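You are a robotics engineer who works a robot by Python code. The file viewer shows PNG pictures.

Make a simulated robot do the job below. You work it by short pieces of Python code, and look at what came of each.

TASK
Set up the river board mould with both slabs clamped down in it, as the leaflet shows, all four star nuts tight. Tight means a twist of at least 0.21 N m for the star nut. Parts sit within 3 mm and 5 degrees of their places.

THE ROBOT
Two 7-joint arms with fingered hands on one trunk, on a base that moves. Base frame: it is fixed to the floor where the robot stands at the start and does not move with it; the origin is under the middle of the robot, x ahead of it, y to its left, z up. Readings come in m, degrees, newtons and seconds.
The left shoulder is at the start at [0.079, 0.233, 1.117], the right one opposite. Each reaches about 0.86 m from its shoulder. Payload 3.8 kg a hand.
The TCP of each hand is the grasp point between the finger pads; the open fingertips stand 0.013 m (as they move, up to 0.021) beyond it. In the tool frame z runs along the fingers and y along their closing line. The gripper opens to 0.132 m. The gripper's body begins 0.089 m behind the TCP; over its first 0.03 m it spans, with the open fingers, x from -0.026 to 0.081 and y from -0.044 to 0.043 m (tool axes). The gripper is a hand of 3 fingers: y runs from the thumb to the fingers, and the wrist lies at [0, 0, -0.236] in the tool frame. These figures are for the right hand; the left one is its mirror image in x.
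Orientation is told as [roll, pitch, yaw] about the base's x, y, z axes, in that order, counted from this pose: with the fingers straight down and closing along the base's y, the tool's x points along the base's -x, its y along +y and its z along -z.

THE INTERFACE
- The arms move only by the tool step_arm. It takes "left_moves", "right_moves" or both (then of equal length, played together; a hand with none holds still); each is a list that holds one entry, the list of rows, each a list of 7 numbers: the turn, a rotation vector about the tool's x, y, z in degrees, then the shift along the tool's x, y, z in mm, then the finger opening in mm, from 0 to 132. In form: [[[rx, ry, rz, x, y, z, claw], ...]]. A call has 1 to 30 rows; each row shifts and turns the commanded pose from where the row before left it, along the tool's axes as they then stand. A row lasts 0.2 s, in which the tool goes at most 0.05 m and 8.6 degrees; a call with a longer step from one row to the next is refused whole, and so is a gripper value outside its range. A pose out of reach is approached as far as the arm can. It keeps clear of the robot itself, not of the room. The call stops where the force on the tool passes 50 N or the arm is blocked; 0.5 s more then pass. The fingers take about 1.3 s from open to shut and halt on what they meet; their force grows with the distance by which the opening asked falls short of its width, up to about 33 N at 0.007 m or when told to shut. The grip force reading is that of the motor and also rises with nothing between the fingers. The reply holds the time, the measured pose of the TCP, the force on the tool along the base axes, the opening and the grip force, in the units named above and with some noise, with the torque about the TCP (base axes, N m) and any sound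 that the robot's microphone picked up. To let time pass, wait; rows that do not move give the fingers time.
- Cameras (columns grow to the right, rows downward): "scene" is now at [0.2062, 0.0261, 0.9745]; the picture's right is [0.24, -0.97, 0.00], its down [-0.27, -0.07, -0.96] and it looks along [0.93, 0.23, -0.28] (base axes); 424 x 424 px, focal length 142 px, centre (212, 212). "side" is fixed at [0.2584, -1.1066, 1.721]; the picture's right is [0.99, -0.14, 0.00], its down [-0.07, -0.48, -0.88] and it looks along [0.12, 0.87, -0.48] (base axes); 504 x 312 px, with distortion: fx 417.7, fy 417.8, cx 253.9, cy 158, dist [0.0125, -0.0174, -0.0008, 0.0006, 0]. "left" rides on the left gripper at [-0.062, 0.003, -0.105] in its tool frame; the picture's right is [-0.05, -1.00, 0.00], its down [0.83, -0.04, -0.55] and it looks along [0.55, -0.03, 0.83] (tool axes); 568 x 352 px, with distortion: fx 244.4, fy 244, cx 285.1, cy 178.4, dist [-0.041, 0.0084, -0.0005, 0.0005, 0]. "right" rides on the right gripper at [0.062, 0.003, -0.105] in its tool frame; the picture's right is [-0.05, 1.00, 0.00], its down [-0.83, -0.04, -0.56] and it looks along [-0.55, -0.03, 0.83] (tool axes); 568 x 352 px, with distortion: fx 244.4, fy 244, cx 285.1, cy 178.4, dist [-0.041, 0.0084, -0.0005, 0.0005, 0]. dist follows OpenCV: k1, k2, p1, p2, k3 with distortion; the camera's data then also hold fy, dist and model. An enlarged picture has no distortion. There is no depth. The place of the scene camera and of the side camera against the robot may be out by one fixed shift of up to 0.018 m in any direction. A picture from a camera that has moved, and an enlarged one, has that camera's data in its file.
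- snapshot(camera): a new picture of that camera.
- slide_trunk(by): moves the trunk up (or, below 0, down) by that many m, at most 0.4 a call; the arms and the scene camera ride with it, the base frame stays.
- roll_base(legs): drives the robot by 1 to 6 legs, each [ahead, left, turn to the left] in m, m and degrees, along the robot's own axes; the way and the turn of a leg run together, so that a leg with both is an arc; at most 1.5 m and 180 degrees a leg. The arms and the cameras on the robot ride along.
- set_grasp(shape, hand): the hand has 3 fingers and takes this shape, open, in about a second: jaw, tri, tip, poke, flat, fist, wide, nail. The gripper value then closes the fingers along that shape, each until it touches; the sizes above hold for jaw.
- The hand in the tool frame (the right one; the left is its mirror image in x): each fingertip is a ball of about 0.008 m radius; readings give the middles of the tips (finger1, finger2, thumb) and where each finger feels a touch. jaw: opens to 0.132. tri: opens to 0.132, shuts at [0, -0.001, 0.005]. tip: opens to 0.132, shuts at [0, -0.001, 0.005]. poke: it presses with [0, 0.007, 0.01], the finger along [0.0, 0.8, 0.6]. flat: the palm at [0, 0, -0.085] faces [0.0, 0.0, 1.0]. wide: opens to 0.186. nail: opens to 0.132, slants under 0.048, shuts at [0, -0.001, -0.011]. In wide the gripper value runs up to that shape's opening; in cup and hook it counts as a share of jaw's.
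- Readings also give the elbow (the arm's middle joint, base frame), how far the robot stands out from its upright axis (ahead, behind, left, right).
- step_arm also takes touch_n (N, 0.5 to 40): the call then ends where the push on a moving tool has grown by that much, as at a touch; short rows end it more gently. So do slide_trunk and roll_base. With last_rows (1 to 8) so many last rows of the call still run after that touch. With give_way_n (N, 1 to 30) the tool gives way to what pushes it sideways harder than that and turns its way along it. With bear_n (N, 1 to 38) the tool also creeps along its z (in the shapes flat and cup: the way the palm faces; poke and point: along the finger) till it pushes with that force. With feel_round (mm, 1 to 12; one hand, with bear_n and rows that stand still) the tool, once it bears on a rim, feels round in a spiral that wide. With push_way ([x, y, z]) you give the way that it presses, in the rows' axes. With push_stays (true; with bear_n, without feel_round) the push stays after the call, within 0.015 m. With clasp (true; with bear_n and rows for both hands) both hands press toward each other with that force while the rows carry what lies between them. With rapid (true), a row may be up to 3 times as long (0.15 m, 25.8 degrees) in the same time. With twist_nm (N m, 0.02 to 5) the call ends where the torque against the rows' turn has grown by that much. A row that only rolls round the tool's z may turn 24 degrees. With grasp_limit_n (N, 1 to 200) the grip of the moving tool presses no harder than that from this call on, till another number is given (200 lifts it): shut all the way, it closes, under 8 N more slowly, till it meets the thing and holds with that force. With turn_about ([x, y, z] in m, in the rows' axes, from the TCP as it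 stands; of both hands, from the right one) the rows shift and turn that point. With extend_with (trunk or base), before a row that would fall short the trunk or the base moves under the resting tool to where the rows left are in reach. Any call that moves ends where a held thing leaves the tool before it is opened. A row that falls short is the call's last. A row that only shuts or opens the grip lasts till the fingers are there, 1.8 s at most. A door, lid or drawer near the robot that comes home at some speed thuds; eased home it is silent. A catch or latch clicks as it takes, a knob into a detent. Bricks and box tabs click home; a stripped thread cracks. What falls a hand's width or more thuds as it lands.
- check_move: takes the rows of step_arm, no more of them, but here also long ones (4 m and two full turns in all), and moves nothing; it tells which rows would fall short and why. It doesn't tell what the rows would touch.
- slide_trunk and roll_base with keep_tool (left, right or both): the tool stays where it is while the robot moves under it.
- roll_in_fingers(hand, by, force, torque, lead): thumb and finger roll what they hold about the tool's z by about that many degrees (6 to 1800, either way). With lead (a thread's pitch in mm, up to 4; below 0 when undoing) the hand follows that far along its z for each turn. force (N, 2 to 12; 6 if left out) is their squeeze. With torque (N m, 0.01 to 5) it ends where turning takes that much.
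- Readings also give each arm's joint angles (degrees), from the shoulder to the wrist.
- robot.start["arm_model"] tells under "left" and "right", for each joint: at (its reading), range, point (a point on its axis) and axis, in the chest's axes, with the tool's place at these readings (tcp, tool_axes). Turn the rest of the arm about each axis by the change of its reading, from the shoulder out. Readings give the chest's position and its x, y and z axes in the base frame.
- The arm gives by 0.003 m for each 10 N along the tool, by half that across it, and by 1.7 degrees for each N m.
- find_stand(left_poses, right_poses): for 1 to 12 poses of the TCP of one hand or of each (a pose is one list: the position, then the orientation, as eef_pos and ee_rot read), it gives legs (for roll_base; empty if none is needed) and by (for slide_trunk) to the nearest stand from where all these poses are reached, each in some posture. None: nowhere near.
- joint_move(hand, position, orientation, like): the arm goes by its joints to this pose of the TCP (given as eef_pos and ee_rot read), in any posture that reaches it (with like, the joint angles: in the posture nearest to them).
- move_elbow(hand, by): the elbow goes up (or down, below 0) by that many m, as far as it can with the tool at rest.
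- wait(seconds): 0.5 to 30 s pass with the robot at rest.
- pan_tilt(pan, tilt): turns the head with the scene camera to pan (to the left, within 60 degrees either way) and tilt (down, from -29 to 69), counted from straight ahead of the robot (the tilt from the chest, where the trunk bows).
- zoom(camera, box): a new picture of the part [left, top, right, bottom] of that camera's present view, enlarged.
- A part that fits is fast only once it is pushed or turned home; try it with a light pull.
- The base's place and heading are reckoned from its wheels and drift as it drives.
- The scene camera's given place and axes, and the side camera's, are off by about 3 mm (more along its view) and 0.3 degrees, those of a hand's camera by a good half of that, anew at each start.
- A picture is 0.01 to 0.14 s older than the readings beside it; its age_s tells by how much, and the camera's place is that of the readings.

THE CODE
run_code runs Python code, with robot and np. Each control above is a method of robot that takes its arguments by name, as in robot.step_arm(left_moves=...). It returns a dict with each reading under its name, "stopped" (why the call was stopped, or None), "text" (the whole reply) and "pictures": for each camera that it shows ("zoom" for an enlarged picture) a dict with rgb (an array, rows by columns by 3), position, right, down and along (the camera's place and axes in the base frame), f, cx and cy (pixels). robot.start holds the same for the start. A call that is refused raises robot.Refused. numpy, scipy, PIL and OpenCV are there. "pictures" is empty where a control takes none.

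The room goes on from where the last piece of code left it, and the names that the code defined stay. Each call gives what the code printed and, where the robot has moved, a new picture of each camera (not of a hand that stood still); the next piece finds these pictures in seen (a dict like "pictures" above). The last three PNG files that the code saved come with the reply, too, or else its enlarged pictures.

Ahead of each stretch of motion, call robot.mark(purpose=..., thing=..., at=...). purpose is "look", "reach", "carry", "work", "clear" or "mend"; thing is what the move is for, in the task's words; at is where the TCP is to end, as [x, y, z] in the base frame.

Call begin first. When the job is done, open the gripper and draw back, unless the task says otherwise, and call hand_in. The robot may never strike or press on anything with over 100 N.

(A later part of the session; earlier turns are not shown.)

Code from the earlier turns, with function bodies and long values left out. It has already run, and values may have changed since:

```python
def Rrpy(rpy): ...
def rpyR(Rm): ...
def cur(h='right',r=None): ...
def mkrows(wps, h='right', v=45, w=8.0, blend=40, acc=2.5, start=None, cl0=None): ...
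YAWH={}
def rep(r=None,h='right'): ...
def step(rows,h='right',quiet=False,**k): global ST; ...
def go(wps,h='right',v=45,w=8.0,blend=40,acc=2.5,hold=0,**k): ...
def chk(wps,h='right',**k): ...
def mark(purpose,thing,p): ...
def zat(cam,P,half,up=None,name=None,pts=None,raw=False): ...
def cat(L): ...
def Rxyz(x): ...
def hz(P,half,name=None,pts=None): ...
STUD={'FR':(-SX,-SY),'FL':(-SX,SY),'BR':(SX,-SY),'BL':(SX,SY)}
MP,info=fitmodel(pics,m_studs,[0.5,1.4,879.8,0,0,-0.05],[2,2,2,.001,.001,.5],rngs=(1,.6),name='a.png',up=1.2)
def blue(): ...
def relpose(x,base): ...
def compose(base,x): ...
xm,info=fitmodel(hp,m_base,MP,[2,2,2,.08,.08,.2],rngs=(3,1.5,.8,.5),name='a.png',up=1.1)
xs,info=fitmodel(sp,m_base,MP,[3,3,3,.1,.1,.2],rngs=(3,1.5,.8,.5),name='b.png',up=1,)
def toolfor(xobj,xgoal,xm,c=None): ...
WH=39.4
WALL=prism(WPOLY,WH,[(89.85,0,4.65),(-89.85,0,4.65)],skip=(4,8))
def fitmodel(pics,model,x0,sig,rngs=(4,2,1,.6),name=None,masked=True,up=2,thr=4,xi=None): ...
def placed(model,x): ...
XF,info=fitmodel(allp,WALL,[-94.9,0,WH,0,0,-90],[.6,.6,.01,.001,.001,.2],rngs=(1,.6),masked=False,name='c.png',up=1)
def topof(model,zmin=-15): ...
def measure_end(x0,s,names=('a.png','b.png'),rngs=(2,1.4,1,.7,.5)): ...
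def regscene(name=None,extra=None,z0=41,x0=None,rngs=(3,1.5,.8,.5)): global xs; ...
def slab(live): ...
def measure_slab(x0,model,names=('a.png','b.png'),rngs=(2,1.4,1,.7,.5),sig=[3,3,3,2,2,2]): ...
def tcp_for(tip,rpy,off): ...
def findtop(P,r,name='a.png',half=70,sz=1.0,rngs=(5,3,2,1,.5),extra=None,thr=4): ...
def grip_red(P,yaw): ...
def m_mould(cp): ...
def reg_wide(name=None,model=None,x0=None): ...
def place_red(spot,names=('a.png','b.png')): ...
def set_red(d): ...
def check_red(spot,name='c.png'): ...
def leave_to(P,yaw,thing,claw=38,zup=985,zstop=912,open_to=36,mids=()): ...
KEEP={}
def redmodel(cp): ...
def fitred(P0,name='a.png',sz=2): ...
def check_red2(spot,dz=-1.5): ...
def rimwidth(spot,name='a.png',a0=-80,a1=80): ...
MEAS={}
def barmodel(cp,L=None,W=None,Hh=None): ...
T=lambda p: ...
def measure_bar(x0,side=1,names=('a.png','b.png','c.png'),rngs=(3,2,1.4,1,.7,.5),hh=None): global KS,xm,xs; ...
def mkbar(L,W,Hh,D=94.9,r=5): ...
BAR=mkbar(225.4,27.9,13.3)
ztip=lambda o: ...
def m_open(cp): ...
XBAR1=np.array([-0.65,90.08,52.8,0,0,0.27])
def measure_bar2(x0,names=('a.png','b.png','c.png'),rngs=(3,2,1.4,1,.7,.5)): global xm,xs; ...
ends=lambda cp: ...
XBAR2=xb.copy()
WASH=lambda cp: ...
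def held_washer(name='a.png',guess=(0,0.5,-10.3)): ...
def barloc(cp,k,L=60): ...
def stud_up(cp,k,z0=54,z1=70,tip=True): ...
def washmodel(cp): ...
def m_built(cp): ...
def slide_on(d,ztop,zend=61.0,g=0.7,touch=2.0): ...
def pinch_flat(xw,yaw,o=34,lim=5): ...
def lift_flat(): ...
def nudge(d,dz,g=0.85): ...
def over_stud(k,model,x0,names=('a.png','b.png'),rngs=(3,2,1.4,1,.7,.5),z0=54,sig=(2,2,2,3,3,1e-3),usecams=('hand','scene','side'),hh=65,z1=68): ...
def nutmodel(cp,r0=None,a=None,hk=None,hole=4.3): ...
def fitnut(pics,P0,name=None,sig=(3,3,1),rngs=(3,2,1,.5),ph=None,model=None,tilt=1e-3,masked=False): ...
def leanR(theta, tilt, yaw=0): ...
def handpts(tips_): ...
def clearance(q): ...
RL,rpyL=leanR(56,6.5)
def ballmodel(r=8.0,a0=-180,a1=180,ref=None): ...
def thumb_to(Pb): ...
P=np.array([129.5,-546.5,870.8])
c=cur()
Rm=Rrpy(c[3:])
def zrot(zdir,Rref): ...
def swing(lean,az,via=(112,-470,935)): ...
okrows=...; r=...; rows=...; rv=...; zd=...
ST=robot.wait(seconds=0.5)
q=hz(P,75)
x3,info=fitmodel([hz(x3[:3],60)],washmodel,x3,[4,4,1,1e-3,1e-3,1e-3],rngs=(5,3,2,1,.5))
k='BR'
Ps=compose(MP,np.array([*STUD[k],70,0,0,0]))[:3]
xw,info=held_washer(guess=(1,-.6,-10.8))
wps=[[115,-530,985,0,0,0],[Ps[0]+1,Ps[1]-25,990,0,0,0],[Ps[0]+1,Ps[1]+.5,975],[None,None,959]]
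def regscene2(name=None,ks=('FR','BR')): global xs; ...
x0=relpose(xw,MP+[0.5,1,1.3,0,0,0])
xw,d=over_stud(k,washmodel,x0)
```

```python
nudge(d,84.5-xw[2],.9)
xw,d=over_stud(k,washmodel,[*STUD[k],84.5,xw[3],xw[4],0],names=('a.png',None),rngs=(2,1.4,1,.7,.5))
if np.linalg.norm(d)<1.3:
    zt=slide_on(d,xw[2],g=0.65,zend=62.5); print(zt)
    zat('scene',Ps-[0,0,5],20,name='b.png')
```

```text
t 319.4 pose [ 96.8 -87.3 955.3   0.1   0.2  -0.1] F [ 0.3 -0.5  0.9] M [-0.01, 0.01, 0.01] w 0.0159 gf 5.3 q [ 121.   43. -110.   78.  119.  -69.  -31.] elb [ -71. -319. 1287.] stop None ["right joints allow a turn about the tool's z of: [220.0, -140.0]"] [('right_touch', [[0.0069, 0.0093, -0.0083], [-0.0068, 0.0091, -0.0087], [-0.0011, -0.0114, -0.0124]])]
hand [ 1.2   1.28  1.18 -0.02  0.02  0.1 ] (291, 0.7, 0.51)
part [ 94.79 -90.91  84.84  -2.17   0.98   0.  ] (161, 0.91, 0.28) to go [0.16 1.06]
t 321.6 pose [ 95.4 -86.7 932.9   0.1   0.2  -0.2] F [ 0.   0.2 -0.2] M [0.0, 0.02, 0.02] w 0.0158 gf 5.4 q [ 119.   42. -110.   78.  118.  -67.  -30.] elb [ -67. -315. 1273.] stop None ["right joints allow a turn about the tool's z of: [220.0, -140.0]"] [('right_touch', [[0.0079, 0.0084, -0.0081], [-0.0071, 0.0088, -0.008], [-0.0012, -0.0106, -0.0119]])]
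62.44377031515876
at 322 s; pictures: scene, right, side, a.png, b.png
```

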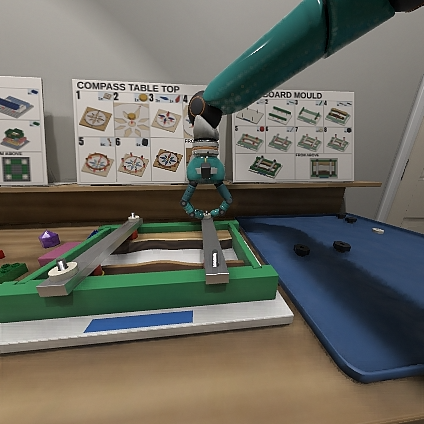

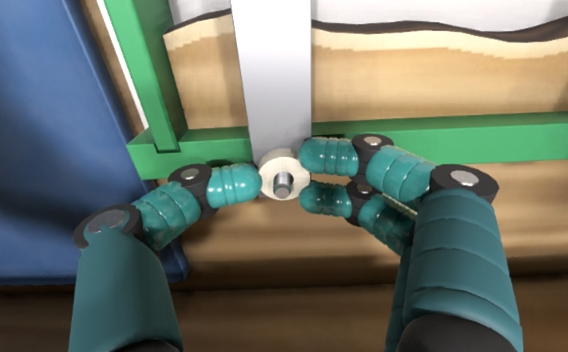

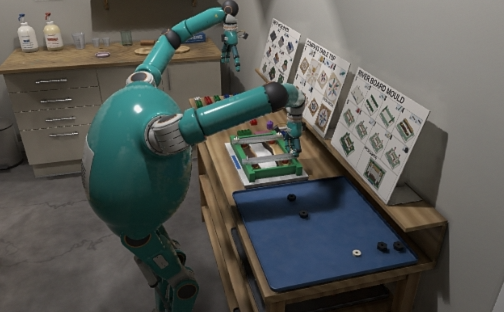

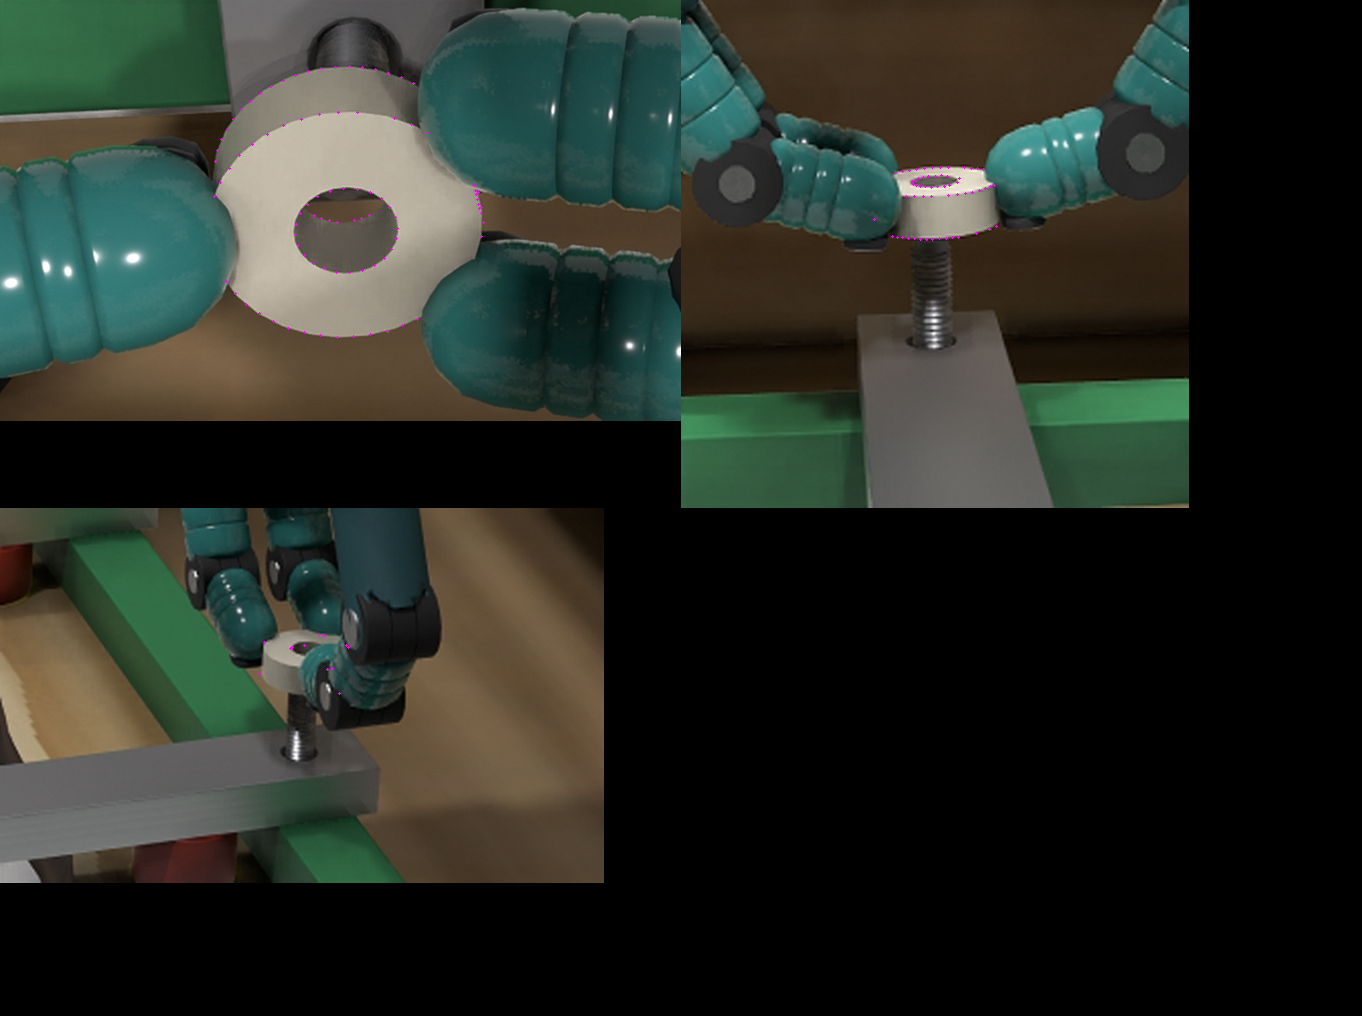

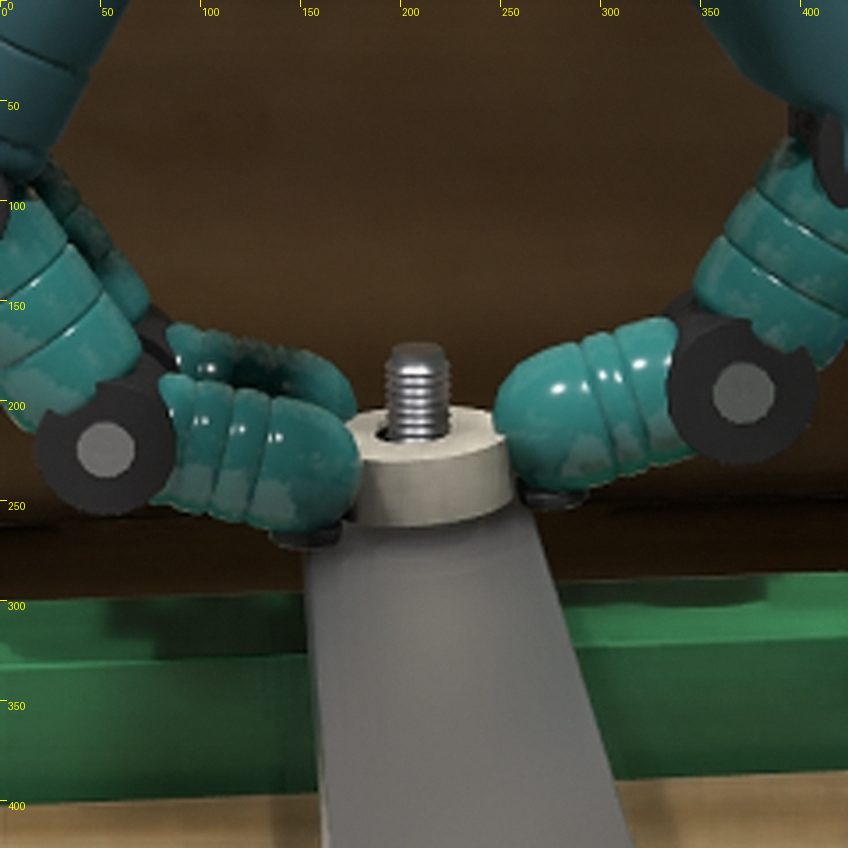

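```python
P=x3[:3].copy(); c=cur()
wps=[[c[0],c[1],985,0,0,0],[P[0],P[1]+45,975,0,0,0],[P[0]+1,P[1]+1,925],[None,None,882]]
chk(wps)
mark("clear","washer",[c[0],c[1],985]); step([[0,0,0,0,0,0,34]],quiet=True)
mark("reach","washer",[P[0],P[1],861])
go(wps,blend=[22,50,25],v=42,w=7.5)
q=hz(P,75); xw,info=fitmodel([q],washmodel,list(P)+[0,0,0],[4,4,1,1e-3,1e-3,1e-3],rngs=(5,3,2,1,.5)); print(xw.round(2),info); assert info[1]>0.75 and info[0]>80
for kk in ('nutC','nutD'):
    x0=MEAS[kk+'hand']; x,info=fitnut([hz(x0[:3],45)],x0[:3],ph=x0[5],sig=(3,3,.5)); print(kk,x.round(2),info); MEAS[kk]=x
pinch_flat(xw,0)
k='FR'; Ps=compose(MP,np.array([*STUD[k],70,0,0,0]))[:3]
mark("carry","washer",[Ps[0]+1,Ps[1]+.6,933]); lift_flat()
xw,info=held_washer('c.png',guess=(1,-.6,-10.8))
assert info[1]>0.7 and abs(xw[3])<5 and abs(xw[4])<5
wps=[[95,-600,985,0,0,0],[Ps[0]+8,Ps[1]-25,990,0,0,0],[Ps[0],Ps[1]+1,975],[None,None,959]]
chk(wps); go(wps,v=42,w=7.5,blend=[45,30,8])
xw,_=held_washer(None,guess=(1,-.6,-10.8)); x0=relpose(xw,MP+[0,1,1.3,0,0,0]); x0[3:]=0
xw,d=over_stud(k,washmodel,x0,names=('a.png',None))
```

```text
17 every row is in reach
right fingertips at the last pose, as now bent (base frame): [[0.683, -0.169, 0.893], [0.707, -0.166, 0.893], [0.699, -0.2, 0.895]]
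t 326.9 pose [ 109.  -625.1  883.4    0.1    0.2   -0.1] F [ 0.2 -0.2 -0.2] M [0.01, 0.01, -0.01] w 0.0327 gf 0.1 q [  97.   84. -117.   52.  127.  -68. -103.] elb [-159. -539. 1216.] stop None ["right joints allow a turn about the tool's z of: [280.0, -70.0]"] []
[ 108.13 -624.58  871.15   -0.     -0.      0.  ] (115, 0.9, 0.22)
nutC [ 192.51 -624.77  882.2    -0.     -0.     57.4 ] (150, 0.96, 0.25)
nutD [ 241.73 -636.33  882.24   -0.     -0.      3.34] (159, 0.97, 0.24)
t 329.1 pose [ 110.3 -621.8  860.1    0.1   -0.3    0.5] F [-0.1  0.7  4.5] M [0.05, 0.03, 0.01] w 0.033 gf 0.0 q [  94.   83. -116.   52.  128.  -65. -103.] elb [-158. -540. 1206.] stop None ["right joints allow a turn about the tool's z of: [280.0, -70.0]"] [('right_touch', [[0.0136, 0.0204, -0.003], [-0.009, 0.0202, -0.003], [0.0, -0.0257, -0.0027]])]
t 330.2 pose [ 110.2 -621.8  859.9    0.1   -0.4    0.5] F [0.1 2.6 4. ] M [0.03, 0.0, 0.0] w 0.0181 gf 0.1 q [  94.   83. -116.   52.  128.  -65. -103.] elb [-158. -540. 1206.] stop None ["right joints allow a turn about the tool's z of: [280.0, -70.0]"] [('right_touch', [[0.0109, 0.0136, -0.0028], [-0.0108, 0.0127, -0.0028], None])]
[[0.0123, 0.0137, -0.0114], [-0.0119, 0.0135, -0.0111], [0.0002, -0.0231, -0.0115]]
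t 331.2 pose [ 109.9 -622.4  880.3    0.    -0.4    0.4] F [-0.7  0.4  0.5] M [-0.03, 0.0, 0.0] w 0.012 gf 4.1 q [  96.   84. -115.   53.  126.  -67. -102.] elb [-163. -541. 1212.] stop None ["right joints allow a turn about the tool's z of: [280.0, -70.0]"] [('right_touch', [[0.0069, 0.0079, -0.0045], [-0.007, 0.005, -0.0057], [0.0022, -0.0149, -0.0114]])]
washer [ 108.16 -625.85  890.09   -3.93    0.15    0.  ] (89, 0.98, 0.32) in tool [ 1.66 -3.45 -9.8 ]
18 every row is in reach
right fingertips at the last pose, as now bent (base frame): [[0.409, 0.334, 0.968], [0.433, 0.335, 0.968], [0.426, 0.302, 0.969]]
t 335.4 pose [-93.6 -86.4 957.2  -0.1   0.   -0. ] F [-0.2 -0.8 -0.3] M [-0.03, -0.01, -0.01] w 0.0112 gf 3.8 q [ 129.   52. -106.  122.  108.  -62.    6.] elb [ -94. -359. 1323.] stop None ["right joints allow a turn about the tool's z of: [200.0, -180.0]"] [('right_touch', [[0.0072, 0.0078, -0.0055], [-0.007, 0.006, -0.0068], [0.0019, -0.0141, -0.0113]])]
washer [-94.85 -89.53 966.44  -4.12   1.7    0.  ] (84, 0.95, 0.36) in tool [ 1.25 -3.18 -9.24]
hand [-0.75  0.98  1.32 -0.02 -0.05  0.13] (878, 0.92, 0.31)
part [-95.04 -91.74  85.95  -4.     2.11   0.  ] (201, 0.82, 0.43) to go [0.09 1.89]
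at 335 s; pictures: scene, right, side, c.png, a.png
```

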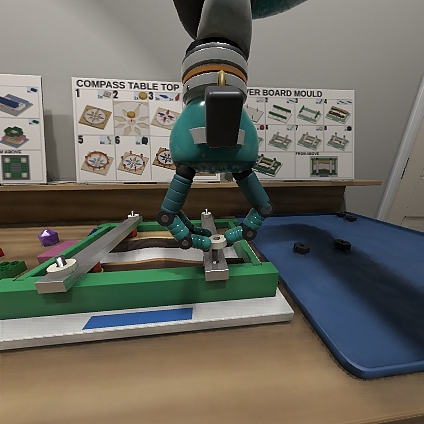

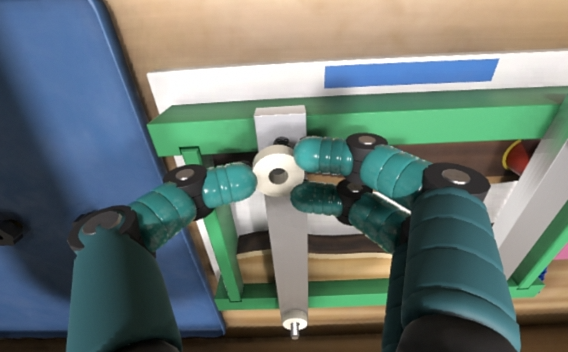

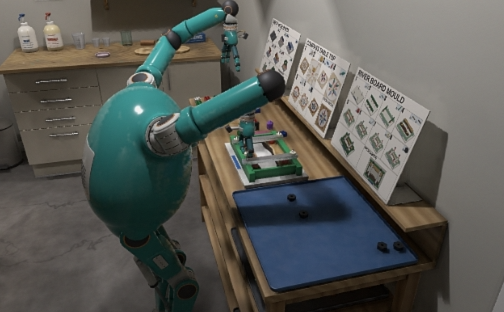

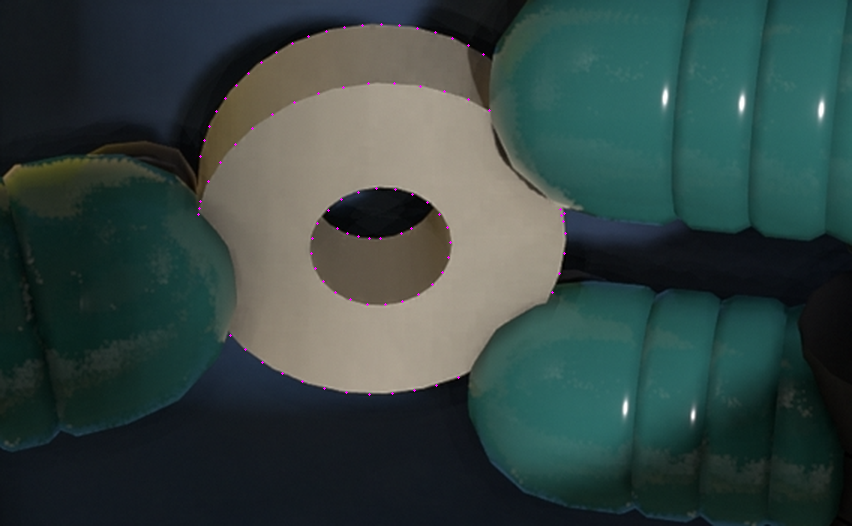

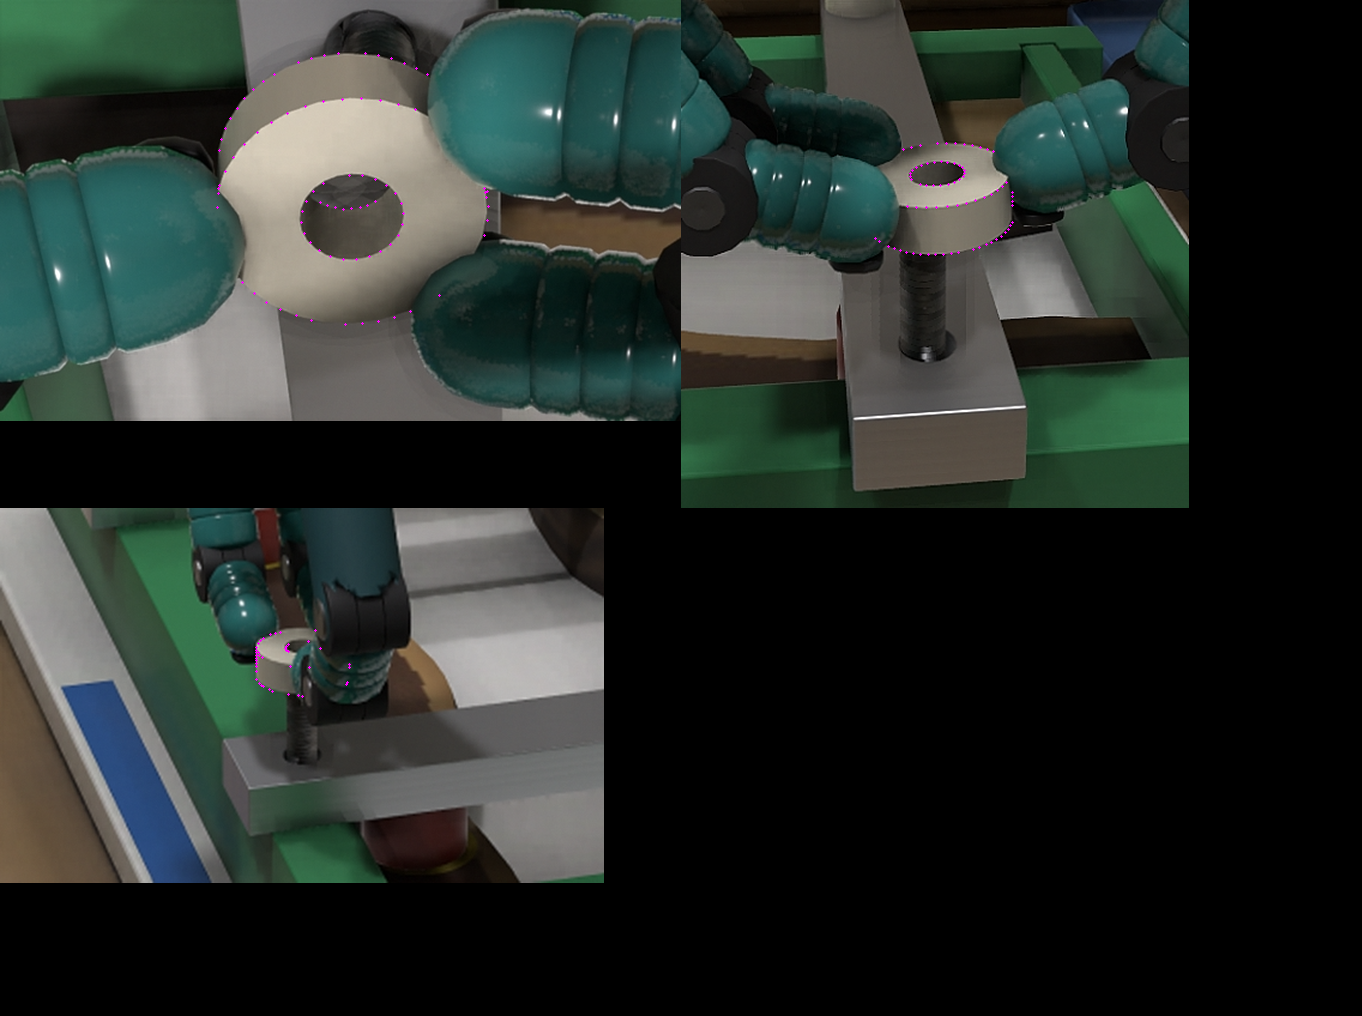

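```python
t1=toolfor(xw,[STUD[k][0],STUD[k][1]-0.2,84.3,-0.5,0.3,0],xm); rows,_=mkrows([t1],v=2.5,w=1.5,acc=0); step(rows)
xw,d=over_stud(k,washmodel,[*STUD[k],84.2,0,0,0],names=('a.png',None),rngs=(2,1.4,1,.7,.5))
if np.linalg.norm(d)<1.3:
    zt=slide_on(d,xw[2],g=0.65,zend=62.0); print(zt)
    zat('scene',Ps-[0,0,5],34,name='b.png')
```

```text
t 336.4 pose [-92.7 -85.4 955.7   3.5  -1.7  -0. ] F [-0.4  0.5 -0.7] M [0.03, 0.03, 0.02] w 0.0112 gf 3.9 q [ 128.   54. -106.  125.  104.  -59.    8.] elb [ -95. -366. 1324.] stop None ["right joints allow a turn about the tool's z of: [200.0, -180.0]"] [('right_touch', [[0.0074, 0.0076, -0.0048], [-0.0069, 0.0066, -0.0063], [0.0008, -0.0136, -0.0105]])]
hand [-0.69  0.12  2.16  0.07 -0.06  0.19] (830, 0.86, 0.34)
part [-95.12 -90.18  84.42  -0.68   0.41   0.  ] (190, 0.66, 0.57) to go [0.17 0.33]
t 338.5 pose [-93.2 -84.8 943.2   3.3  -1.7  -0.1] F [ 0.4  0.9 -0.2] M [0.01, 0.01, 0.01] w 0.0112 gf 5.4 q [ 127.   53. -107.  125.  102.  -58.   10.] elb [ -94. -361. 1318.] stop stopped in row 8 (right hand): the force on the tool changed by as much as was asked; the commanded pose now lies on the row's line, as far along as the tool got ["right joints allow a turn about the tool's z of: [200.0, -180.0]", "stopped in row 8 (right hand): the force on the tool changed by as much as was asked; the commanded pose now lies on the row's line, as far along as the tool got"] [('right_touch', [[0.0065, 0.0075, -0.0057], [-0.0068, 0.0063, -0.0074], [0.0003, -0.0139, -0.0114]])]
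71.92360893400655
at 339 s; pictures: scene, right, side, a.png, b.png
```

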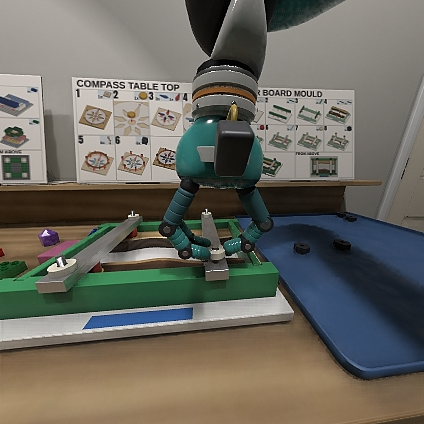

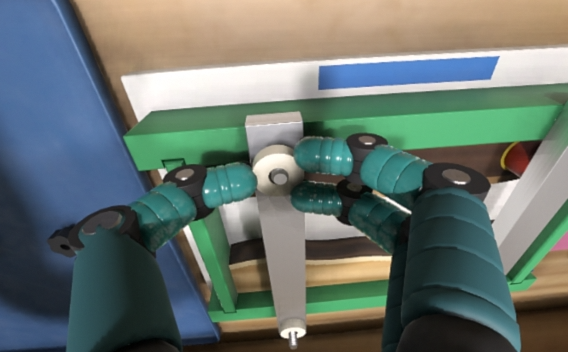

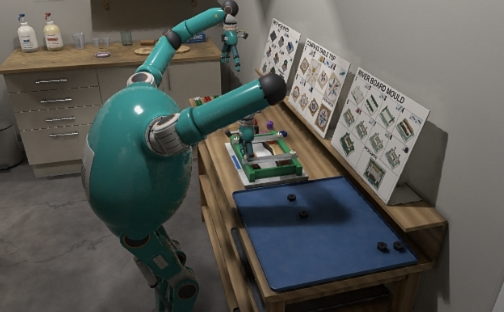

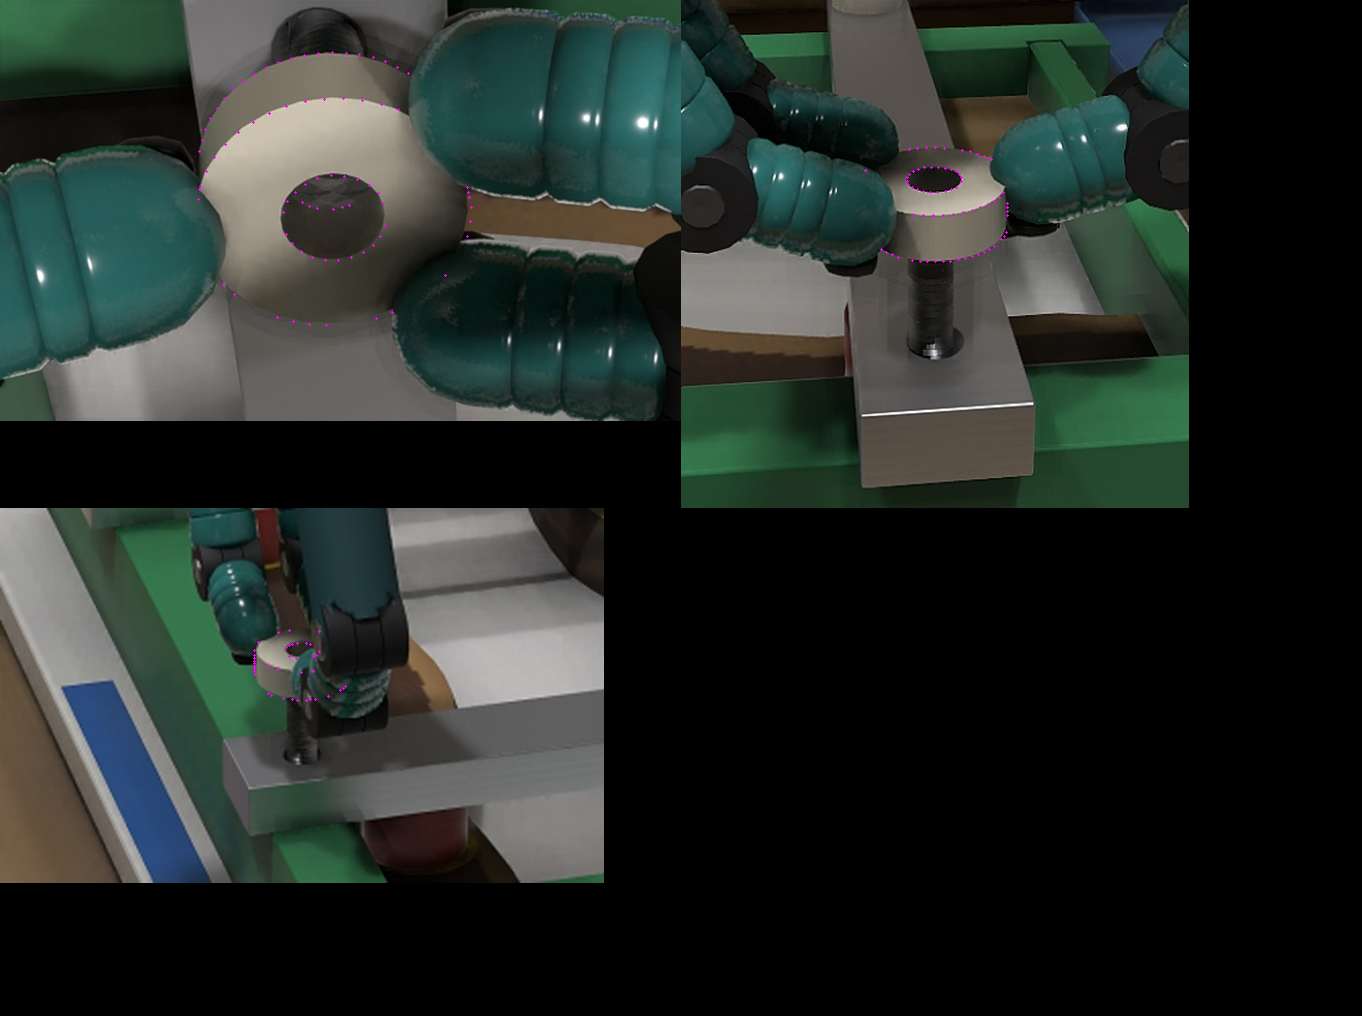

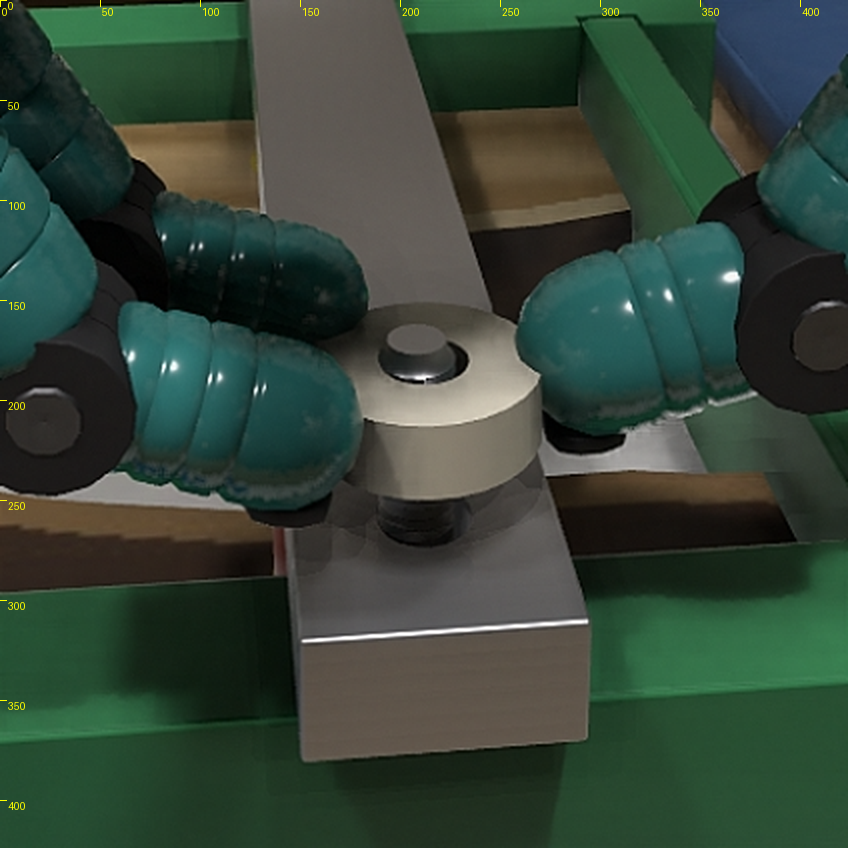

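```python
xA,info=fitnut([KEEP['nutA2']],[16.6,-300.9,881.5]); print(xA.round(2),info)
xB,info=fitnut([KEEP['nutB2']],[21.8,-405,881.5]); print(xB.round(2),info)
c=cur(); rows,_=mkrows([c+[0,0.5,-8.5,0,0,0]],v=3,acc=0); step(rows,touch_n=3.5)
c=cur(); mark("clear","washer",[c[0],c[1],985]); step([[0,0,0,0,0,0,34]],quiet=True)
yA=(xA[5]-90)%60+60*(1 if (xA[5]-90)%60<30 else 0); print(yA)
mark("reach","star nut",[xA[0],xA[1],865])
wps=[[c[0],c[1],985,0,0,0],[xA[0]-12,xA[1]+25,980,0,0,yA*0.85,44],[xA[0],xA[1],935,0,0,yA,44],[None,None,896]]
go(wps,blend=[22,40,20],v=40,w=7.5)
xn,info=fitnut([hz(xA[:3],75)],xA[:3],ph=xA[5],name='a.png',sig=(4,4,1),rngs=(5,3,2,1,.5),masked=True); print(xn.round(2),info)
zat('scene',Ps-[0,0,8],34,name='b.png');
```

```text
[  17.47 -298.57  881.21   -0.      0.     44.52] (156, 0.98, 0.24)
[  22.61 -404.83  881.19    0.      0.     27.36] (168, 0.98, 0.2)
t 339.5 pose [-91.9 -83.4 934.    3.3  -1.7  -0.1] F [-0.5  1.   0.1] M [-0.01, 0.0, -0.03] w 0.0115 gf 4.8 q [ 126.   53. -107.  125.  101.  -57.   10.] elb [ -88. -361. 1314.] stop None ["right joints allow a turn about the tool's z of: [200.0, -180.0]"] [('right_touch', [[0.0069, 0.0069, -0.0042], [-0.0071, 0.006, -0.006], [0.0008, -0.0142, -0.0104]])]
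74.52301527945073
t 344.2 pose [  15.1 -300.   897.     0.3   -0.1   74.4] F [-0.2 -1.  -0.5] M [0.03, -0.01, -0.01] w 0.0421 gf 0.0 q [ 108.   81. -106.  113.   98.  -65. -106.] elb [-152. -519. 1255.] stop None ["right joints allow a turn about the tool's z of: [280.0, -60.0]"] []
[  17.78 -300.16  881.87   -0.     -0.     44.63] (131, 0.98, 0.19)
at 344 s; pictures: scene, right, side, a.png, b.png
```

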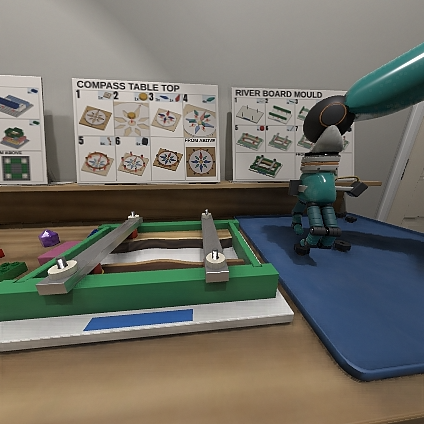

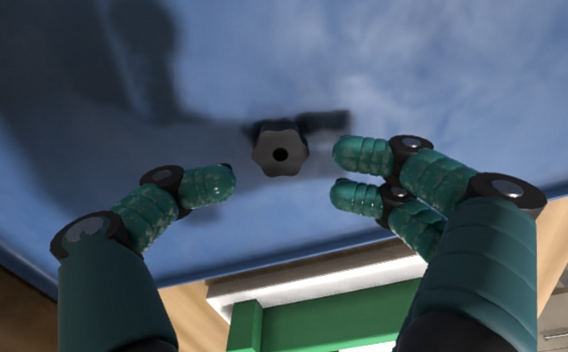

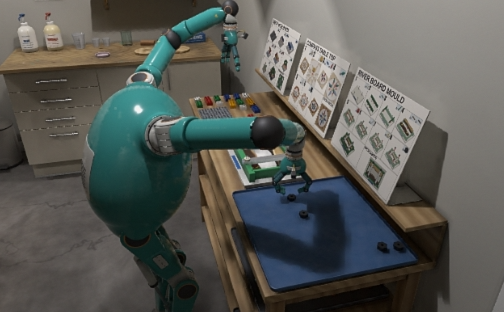

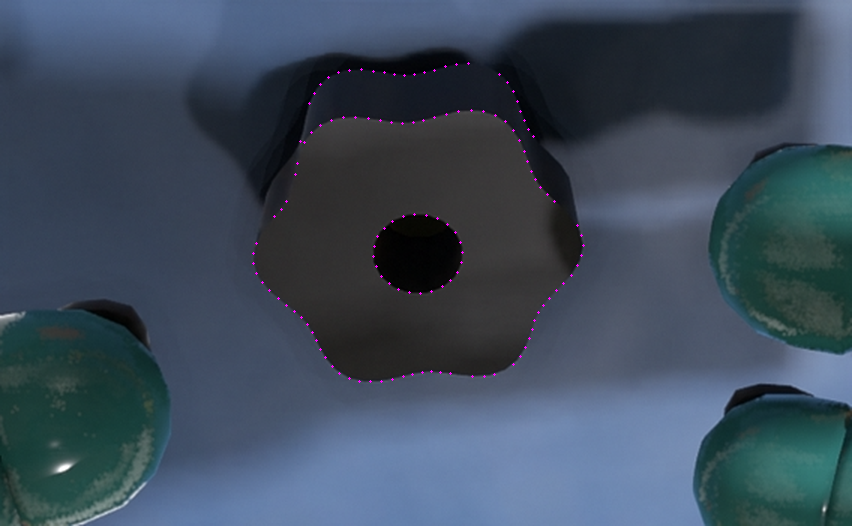

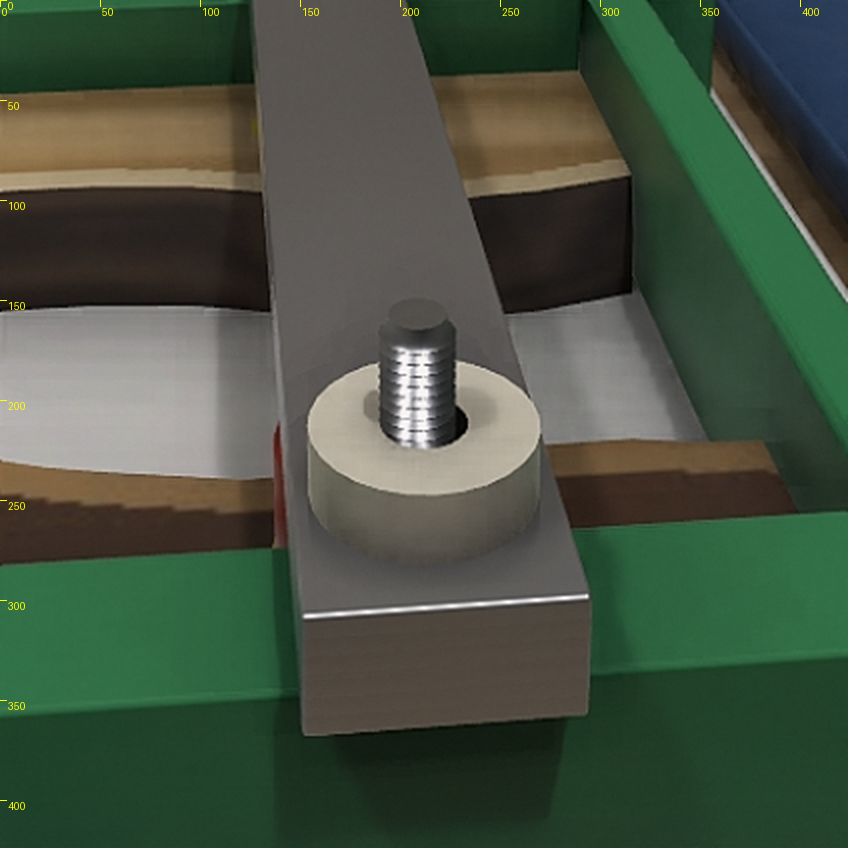

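```python
def grip_nut(xn,yaw,lim=12):
    Rm=Rrpy([0,0,yaw]); t=xn[:3]-Rm@[0.3,0.3,-16.6]
    rows,_=mkrows([[*t,0,0,yaw,42]],v=9,acc=1.3); step(rows,quiet=True)
    step([[0,0,0,0,0,0,0]]*3,grasp_limit_n=lim); print(ST['right_fingertips'])
def held_nut(name='a.png',guess=(0.3,0.3,-16.6),ph=None):
    c=cur(); Rm=Rrpy(c[3:]); P0=c[:3]+Rm@np.array(guess); q=hz(P0+[0,0,-3],80)
    x,info=fitmodel([q],nutmodel,[*P0,0,0,c[5]+90 if ph is None else ph],[2,2,1.5,3,3,8],rngs=(2.5,1.5,1,.5,.3),name=name,up=1.5,thr=2); print('nut',x.round(2),info,'in tool',(Rm.T@(x[:3]-c[:3])).round(2)); return x,info
grip_nut(xn,yA)
k='FR'; Ps=compose(MP,np.array([*STUD[k],70,0,0,0]))[:3]
mark("carry","star nut",[Ps[0],Ps[1],955])
c=cur(); y0=100
wps=[[c[0],c[1],995,0,0,yA+5],[Ps[0]+5,Ps[1]-12,995,0,0,y0],[Ps[0],Ps[1]+1,980],[None,None,964]]
chk(wps); go(wps,v=36,w=7.5,blend=[45,25,8])
xn,info=held_nut()
```

```text
t 347.2 pose [  19.5 -299.8  863.1   -0.3   -0.1   74.8] F [ 0.5 -0.9  0. ] M [0.01, -0.01, -0.01] w 0.0224 gf 12.1 q [ 106.   79. -108.  112.   95.  -61. -105.] elb [-137. -509. 1239.] stop None ["right joints allow a turn about the tool's z of: [280.0, -60.0]"] [('right_touch', [[0.008, 0.0131, -0.0112], [-0.0068, 0.0132, -0.0108], [0.0001, -0.0159, -0.0128]])]
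[[0.0123, 0.0183, -0.0112], [-0.0122, 0.0181, -0.0105], [-0.0005, -0.0219, -0.0127]]
11 every row is in reach
right fingertips at the last pose, as now bent (base frame): [[0.408, 0.306, 0.976], [0.401, 0.329, 0.976], [0.443, 0.33, 0.978]]
t 350.3 pose [-94.4 -87.3 966.7  -0.    0.1  99.9] F [-0.1 -0.3 -1.3] M [0.04, 0.0, -0.01] w 0.0213 gf 11.4 q [123.  54. -97. 122. 106. -69. -92.] elb [ -84. -370. 1302.] stop None ["right joints allow a turn about the tool's z of: [300.0, -80.0]"] [('right_touch', [[0.0075, 0.0134, -0.0107], [-0.0081, 0.0133, -0.0109], [-0.0009, -0.0159, -0.0125]])]
nut [-93.34 -87.14 984.52   0.18   1.23 192.15] (137, 0.99, 0.21) in tool [  0.1   -1.09 -17.82]
at 350 s; pictures: scene, right, side, a.png
```

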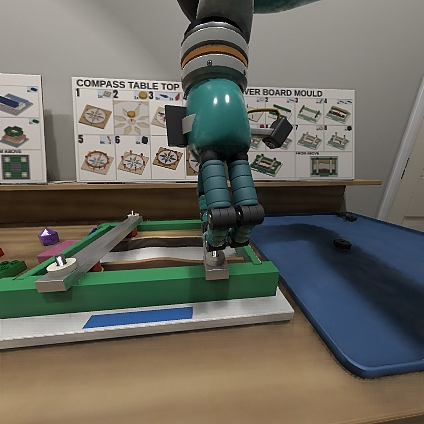

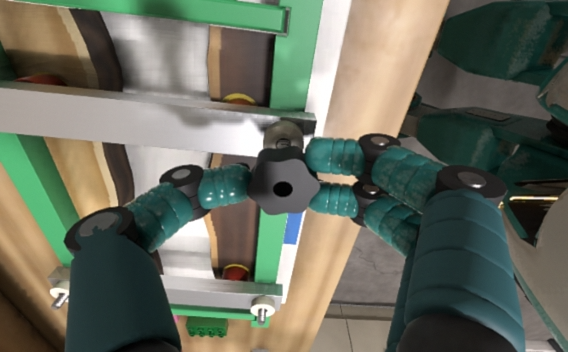

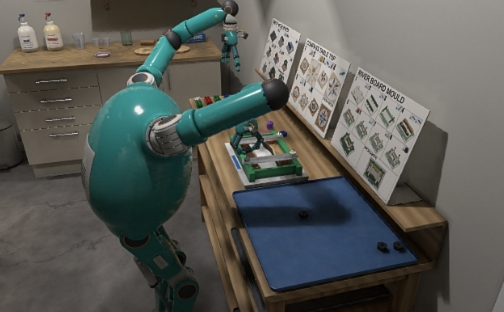

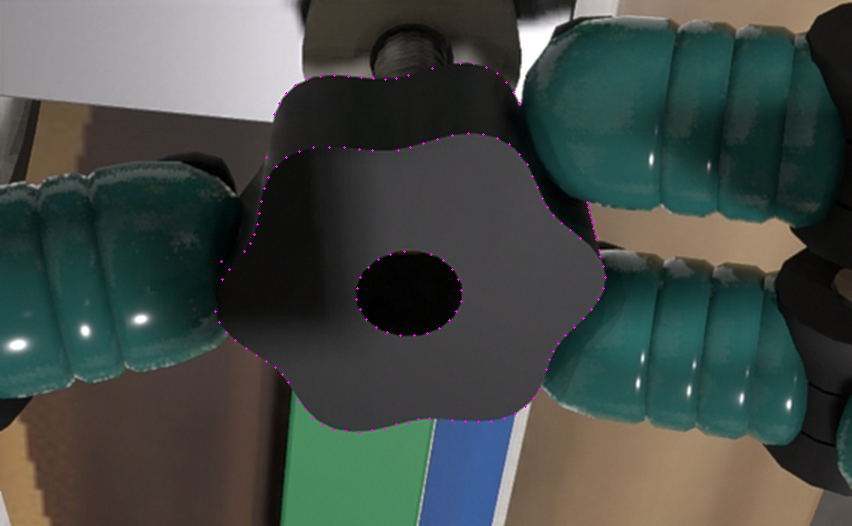

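```python
x0=relpose(xn,MP+[-0.5,1,1.3,0,0,0])
xn,d=over_stud(k,nutmodel,x0,sig=(2,2,2,2,2,5),hh=85,usecams=('hand','side','scene'))
print(relpose(held_nut(None)[0],xm).round(2))
```

```text
hand [ 1.    1.02  3.14  0.04 -0.04  0.06] (760, 0.85, 0.28)
part [ -94.95  -89.3   101.53   -0.07    1.26 -167.7 ] (206, 0.79, 0.35) to go [ 0.   -0.55]
nut [-93.34 -87.15 984.53   0.17   1.22 192.17] (137, 0.98, 0.24) in tool [  0.11  -1.09 -17.83]
[ -94.93  -89.5   101.88    0.21    1.18 -167.86]
at 350 s; pictures: b.png, a.png
```

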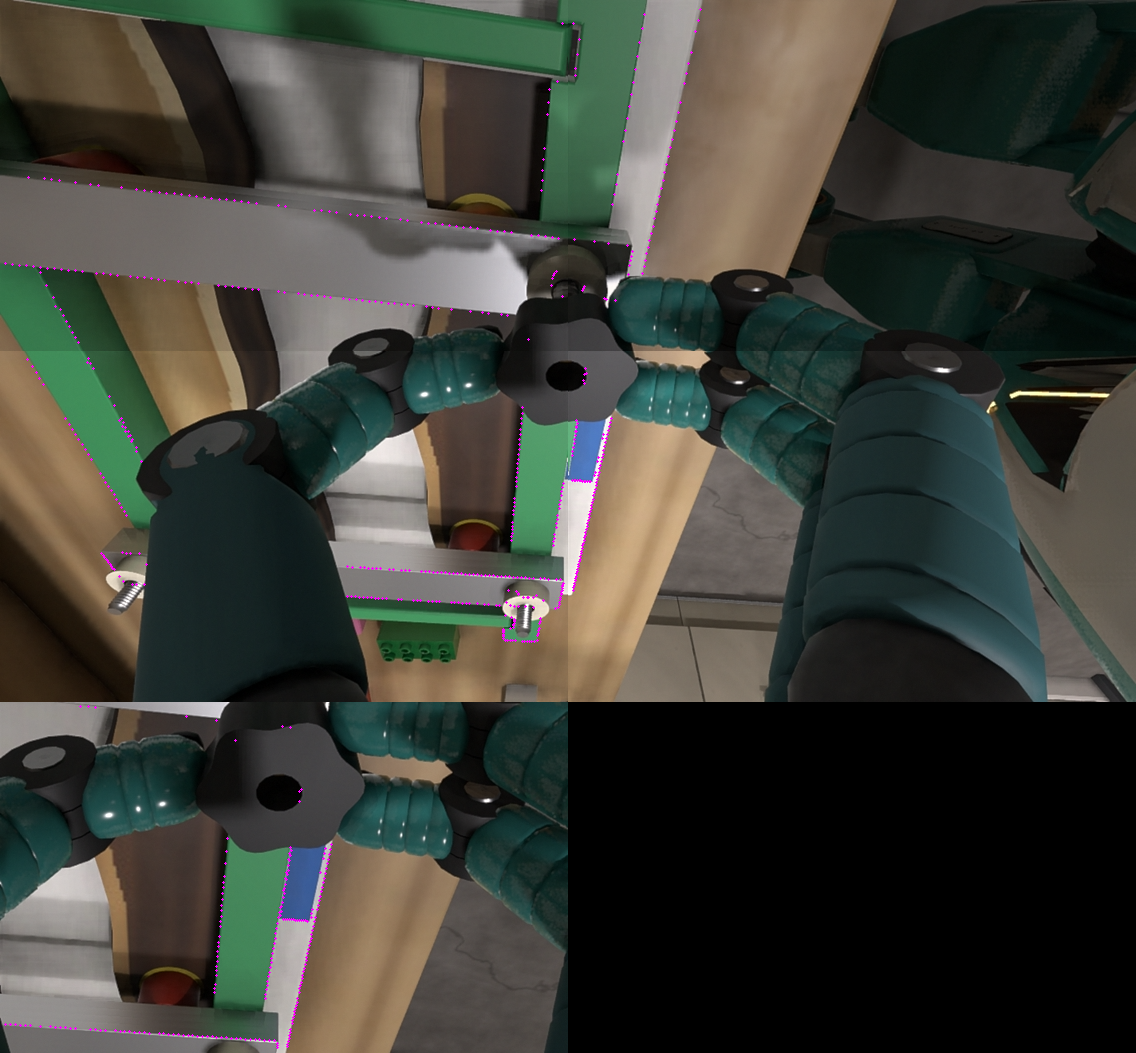

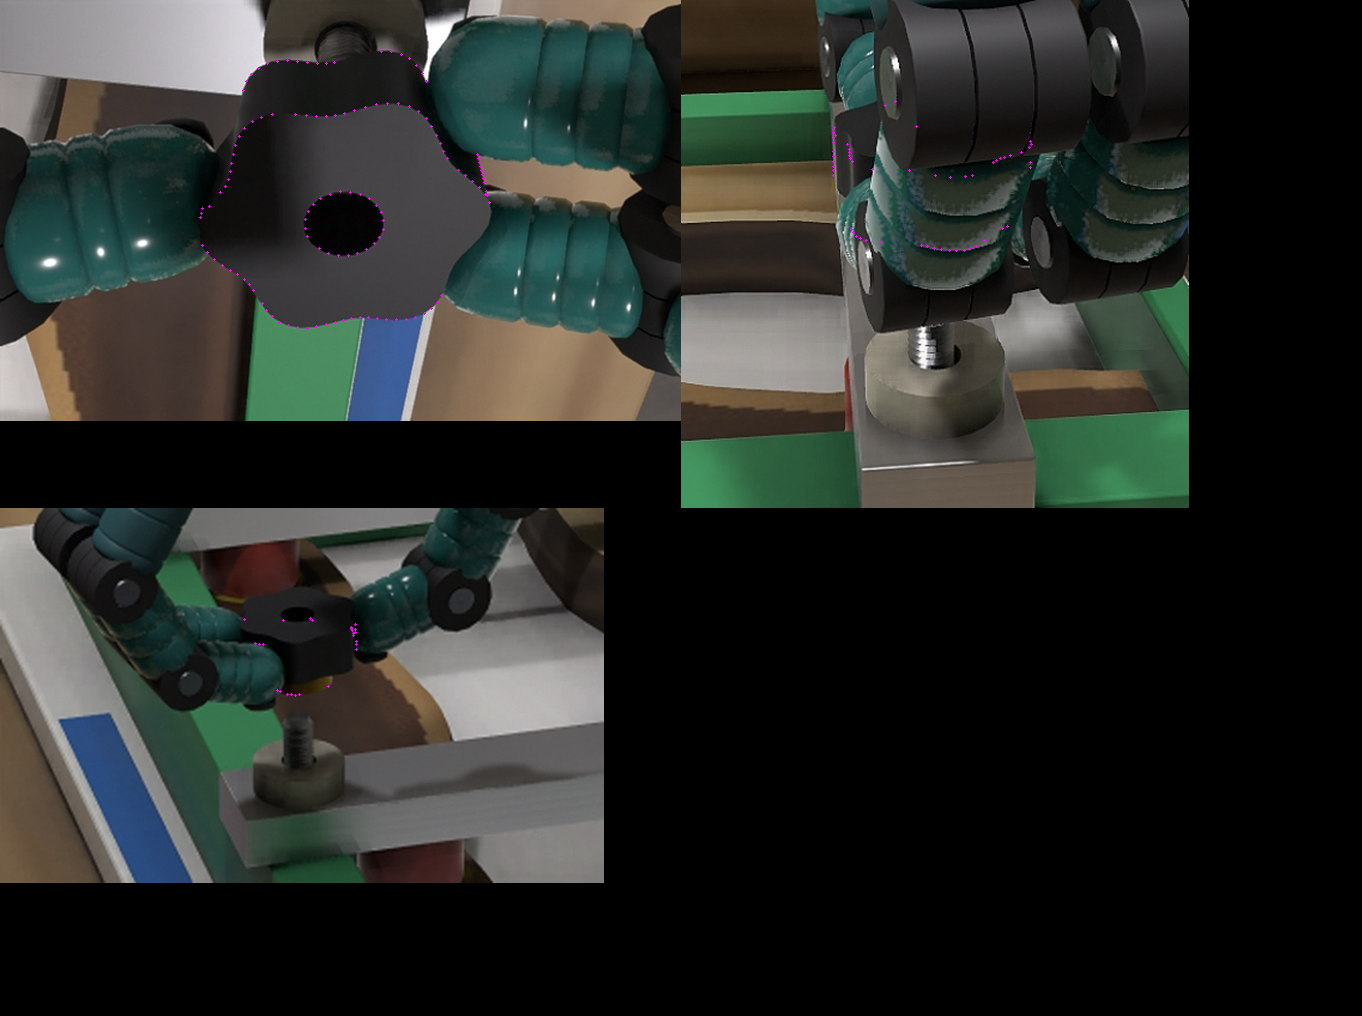

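```python
def seat_nut(xn,k,g=0.7,touch=2.5):
    b=xn[:3]+Rxyz(xn)@[0,0,-18]; d=np.array(STUD[k])-b[:2]; print('hub to go',d.round(2),b[2].round(2))
    c=cur(); t1=c+[g*d[0],g*d[1],76-b[2],0,0,0]; t2=t1-[0,0,10,0,0,0]
    r0,_=mkrows([t1],v=3,acc=0); r1,_=mkrows([t2],v=1.3,acc=0,start=t1)
    step(r0+r1,touch_n=touch); return xn[2]+cur()[2]-c[2]
zt=seat_nut(xn,k); print(zt)
xn,d=over_stud(k,nutmodel,[*STUD[k],zt,xn[3],xn[4],xn[5]],sig=(2,2,2,2,2,5),hh=85,usecams=('hand','side'),names=('a.png',None))
zat('side',Ps+[0,0,5],16,name='b.png');
```

```text
hub to go [-0.38 -0.66] 83.54
t 353.2 pose [-94.8 -87.5 949.4   0.    0.  100. ] F [ 0.1  0.3 -0.4] M [0.01, 0.01, -0.04] w 0.0206 gf 11.8 q [121.  53. -98. 123. 103. -68. -91.] elb [ -80. -368. 1295.] stop stopped in row 11 (right hand): the force on the tool changed by as much as was asked; the commanded pose now lies on the row's line, as far along as the tool got ["right joints allow a turn about the tool's z of: [300.0, -80.0]", "stopped in row 11 (right hand): the force on the tool changed by as much as was asked; the commanded pose now lies on the row's line, as far along as the tool got"] [('right_touch', [[0.0075, 0.0128, -0.011], [-0.0081, 0.0125, -0.0108], [-0.0004, -0.0162, -0.0118]])]
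84.23459913789316
hand [ 0.94  0.71  2.5  -0.02 -0.06 -0.  ] (755, 0.89, 0.22)
part [ -94.65  -90.69   86.26    1.42    0.32 -167.94] (176, 0.69, 0.53) to go [-0.3   0.84]
at 353 s; pictures: scene, right, side, a.png, b.png
```

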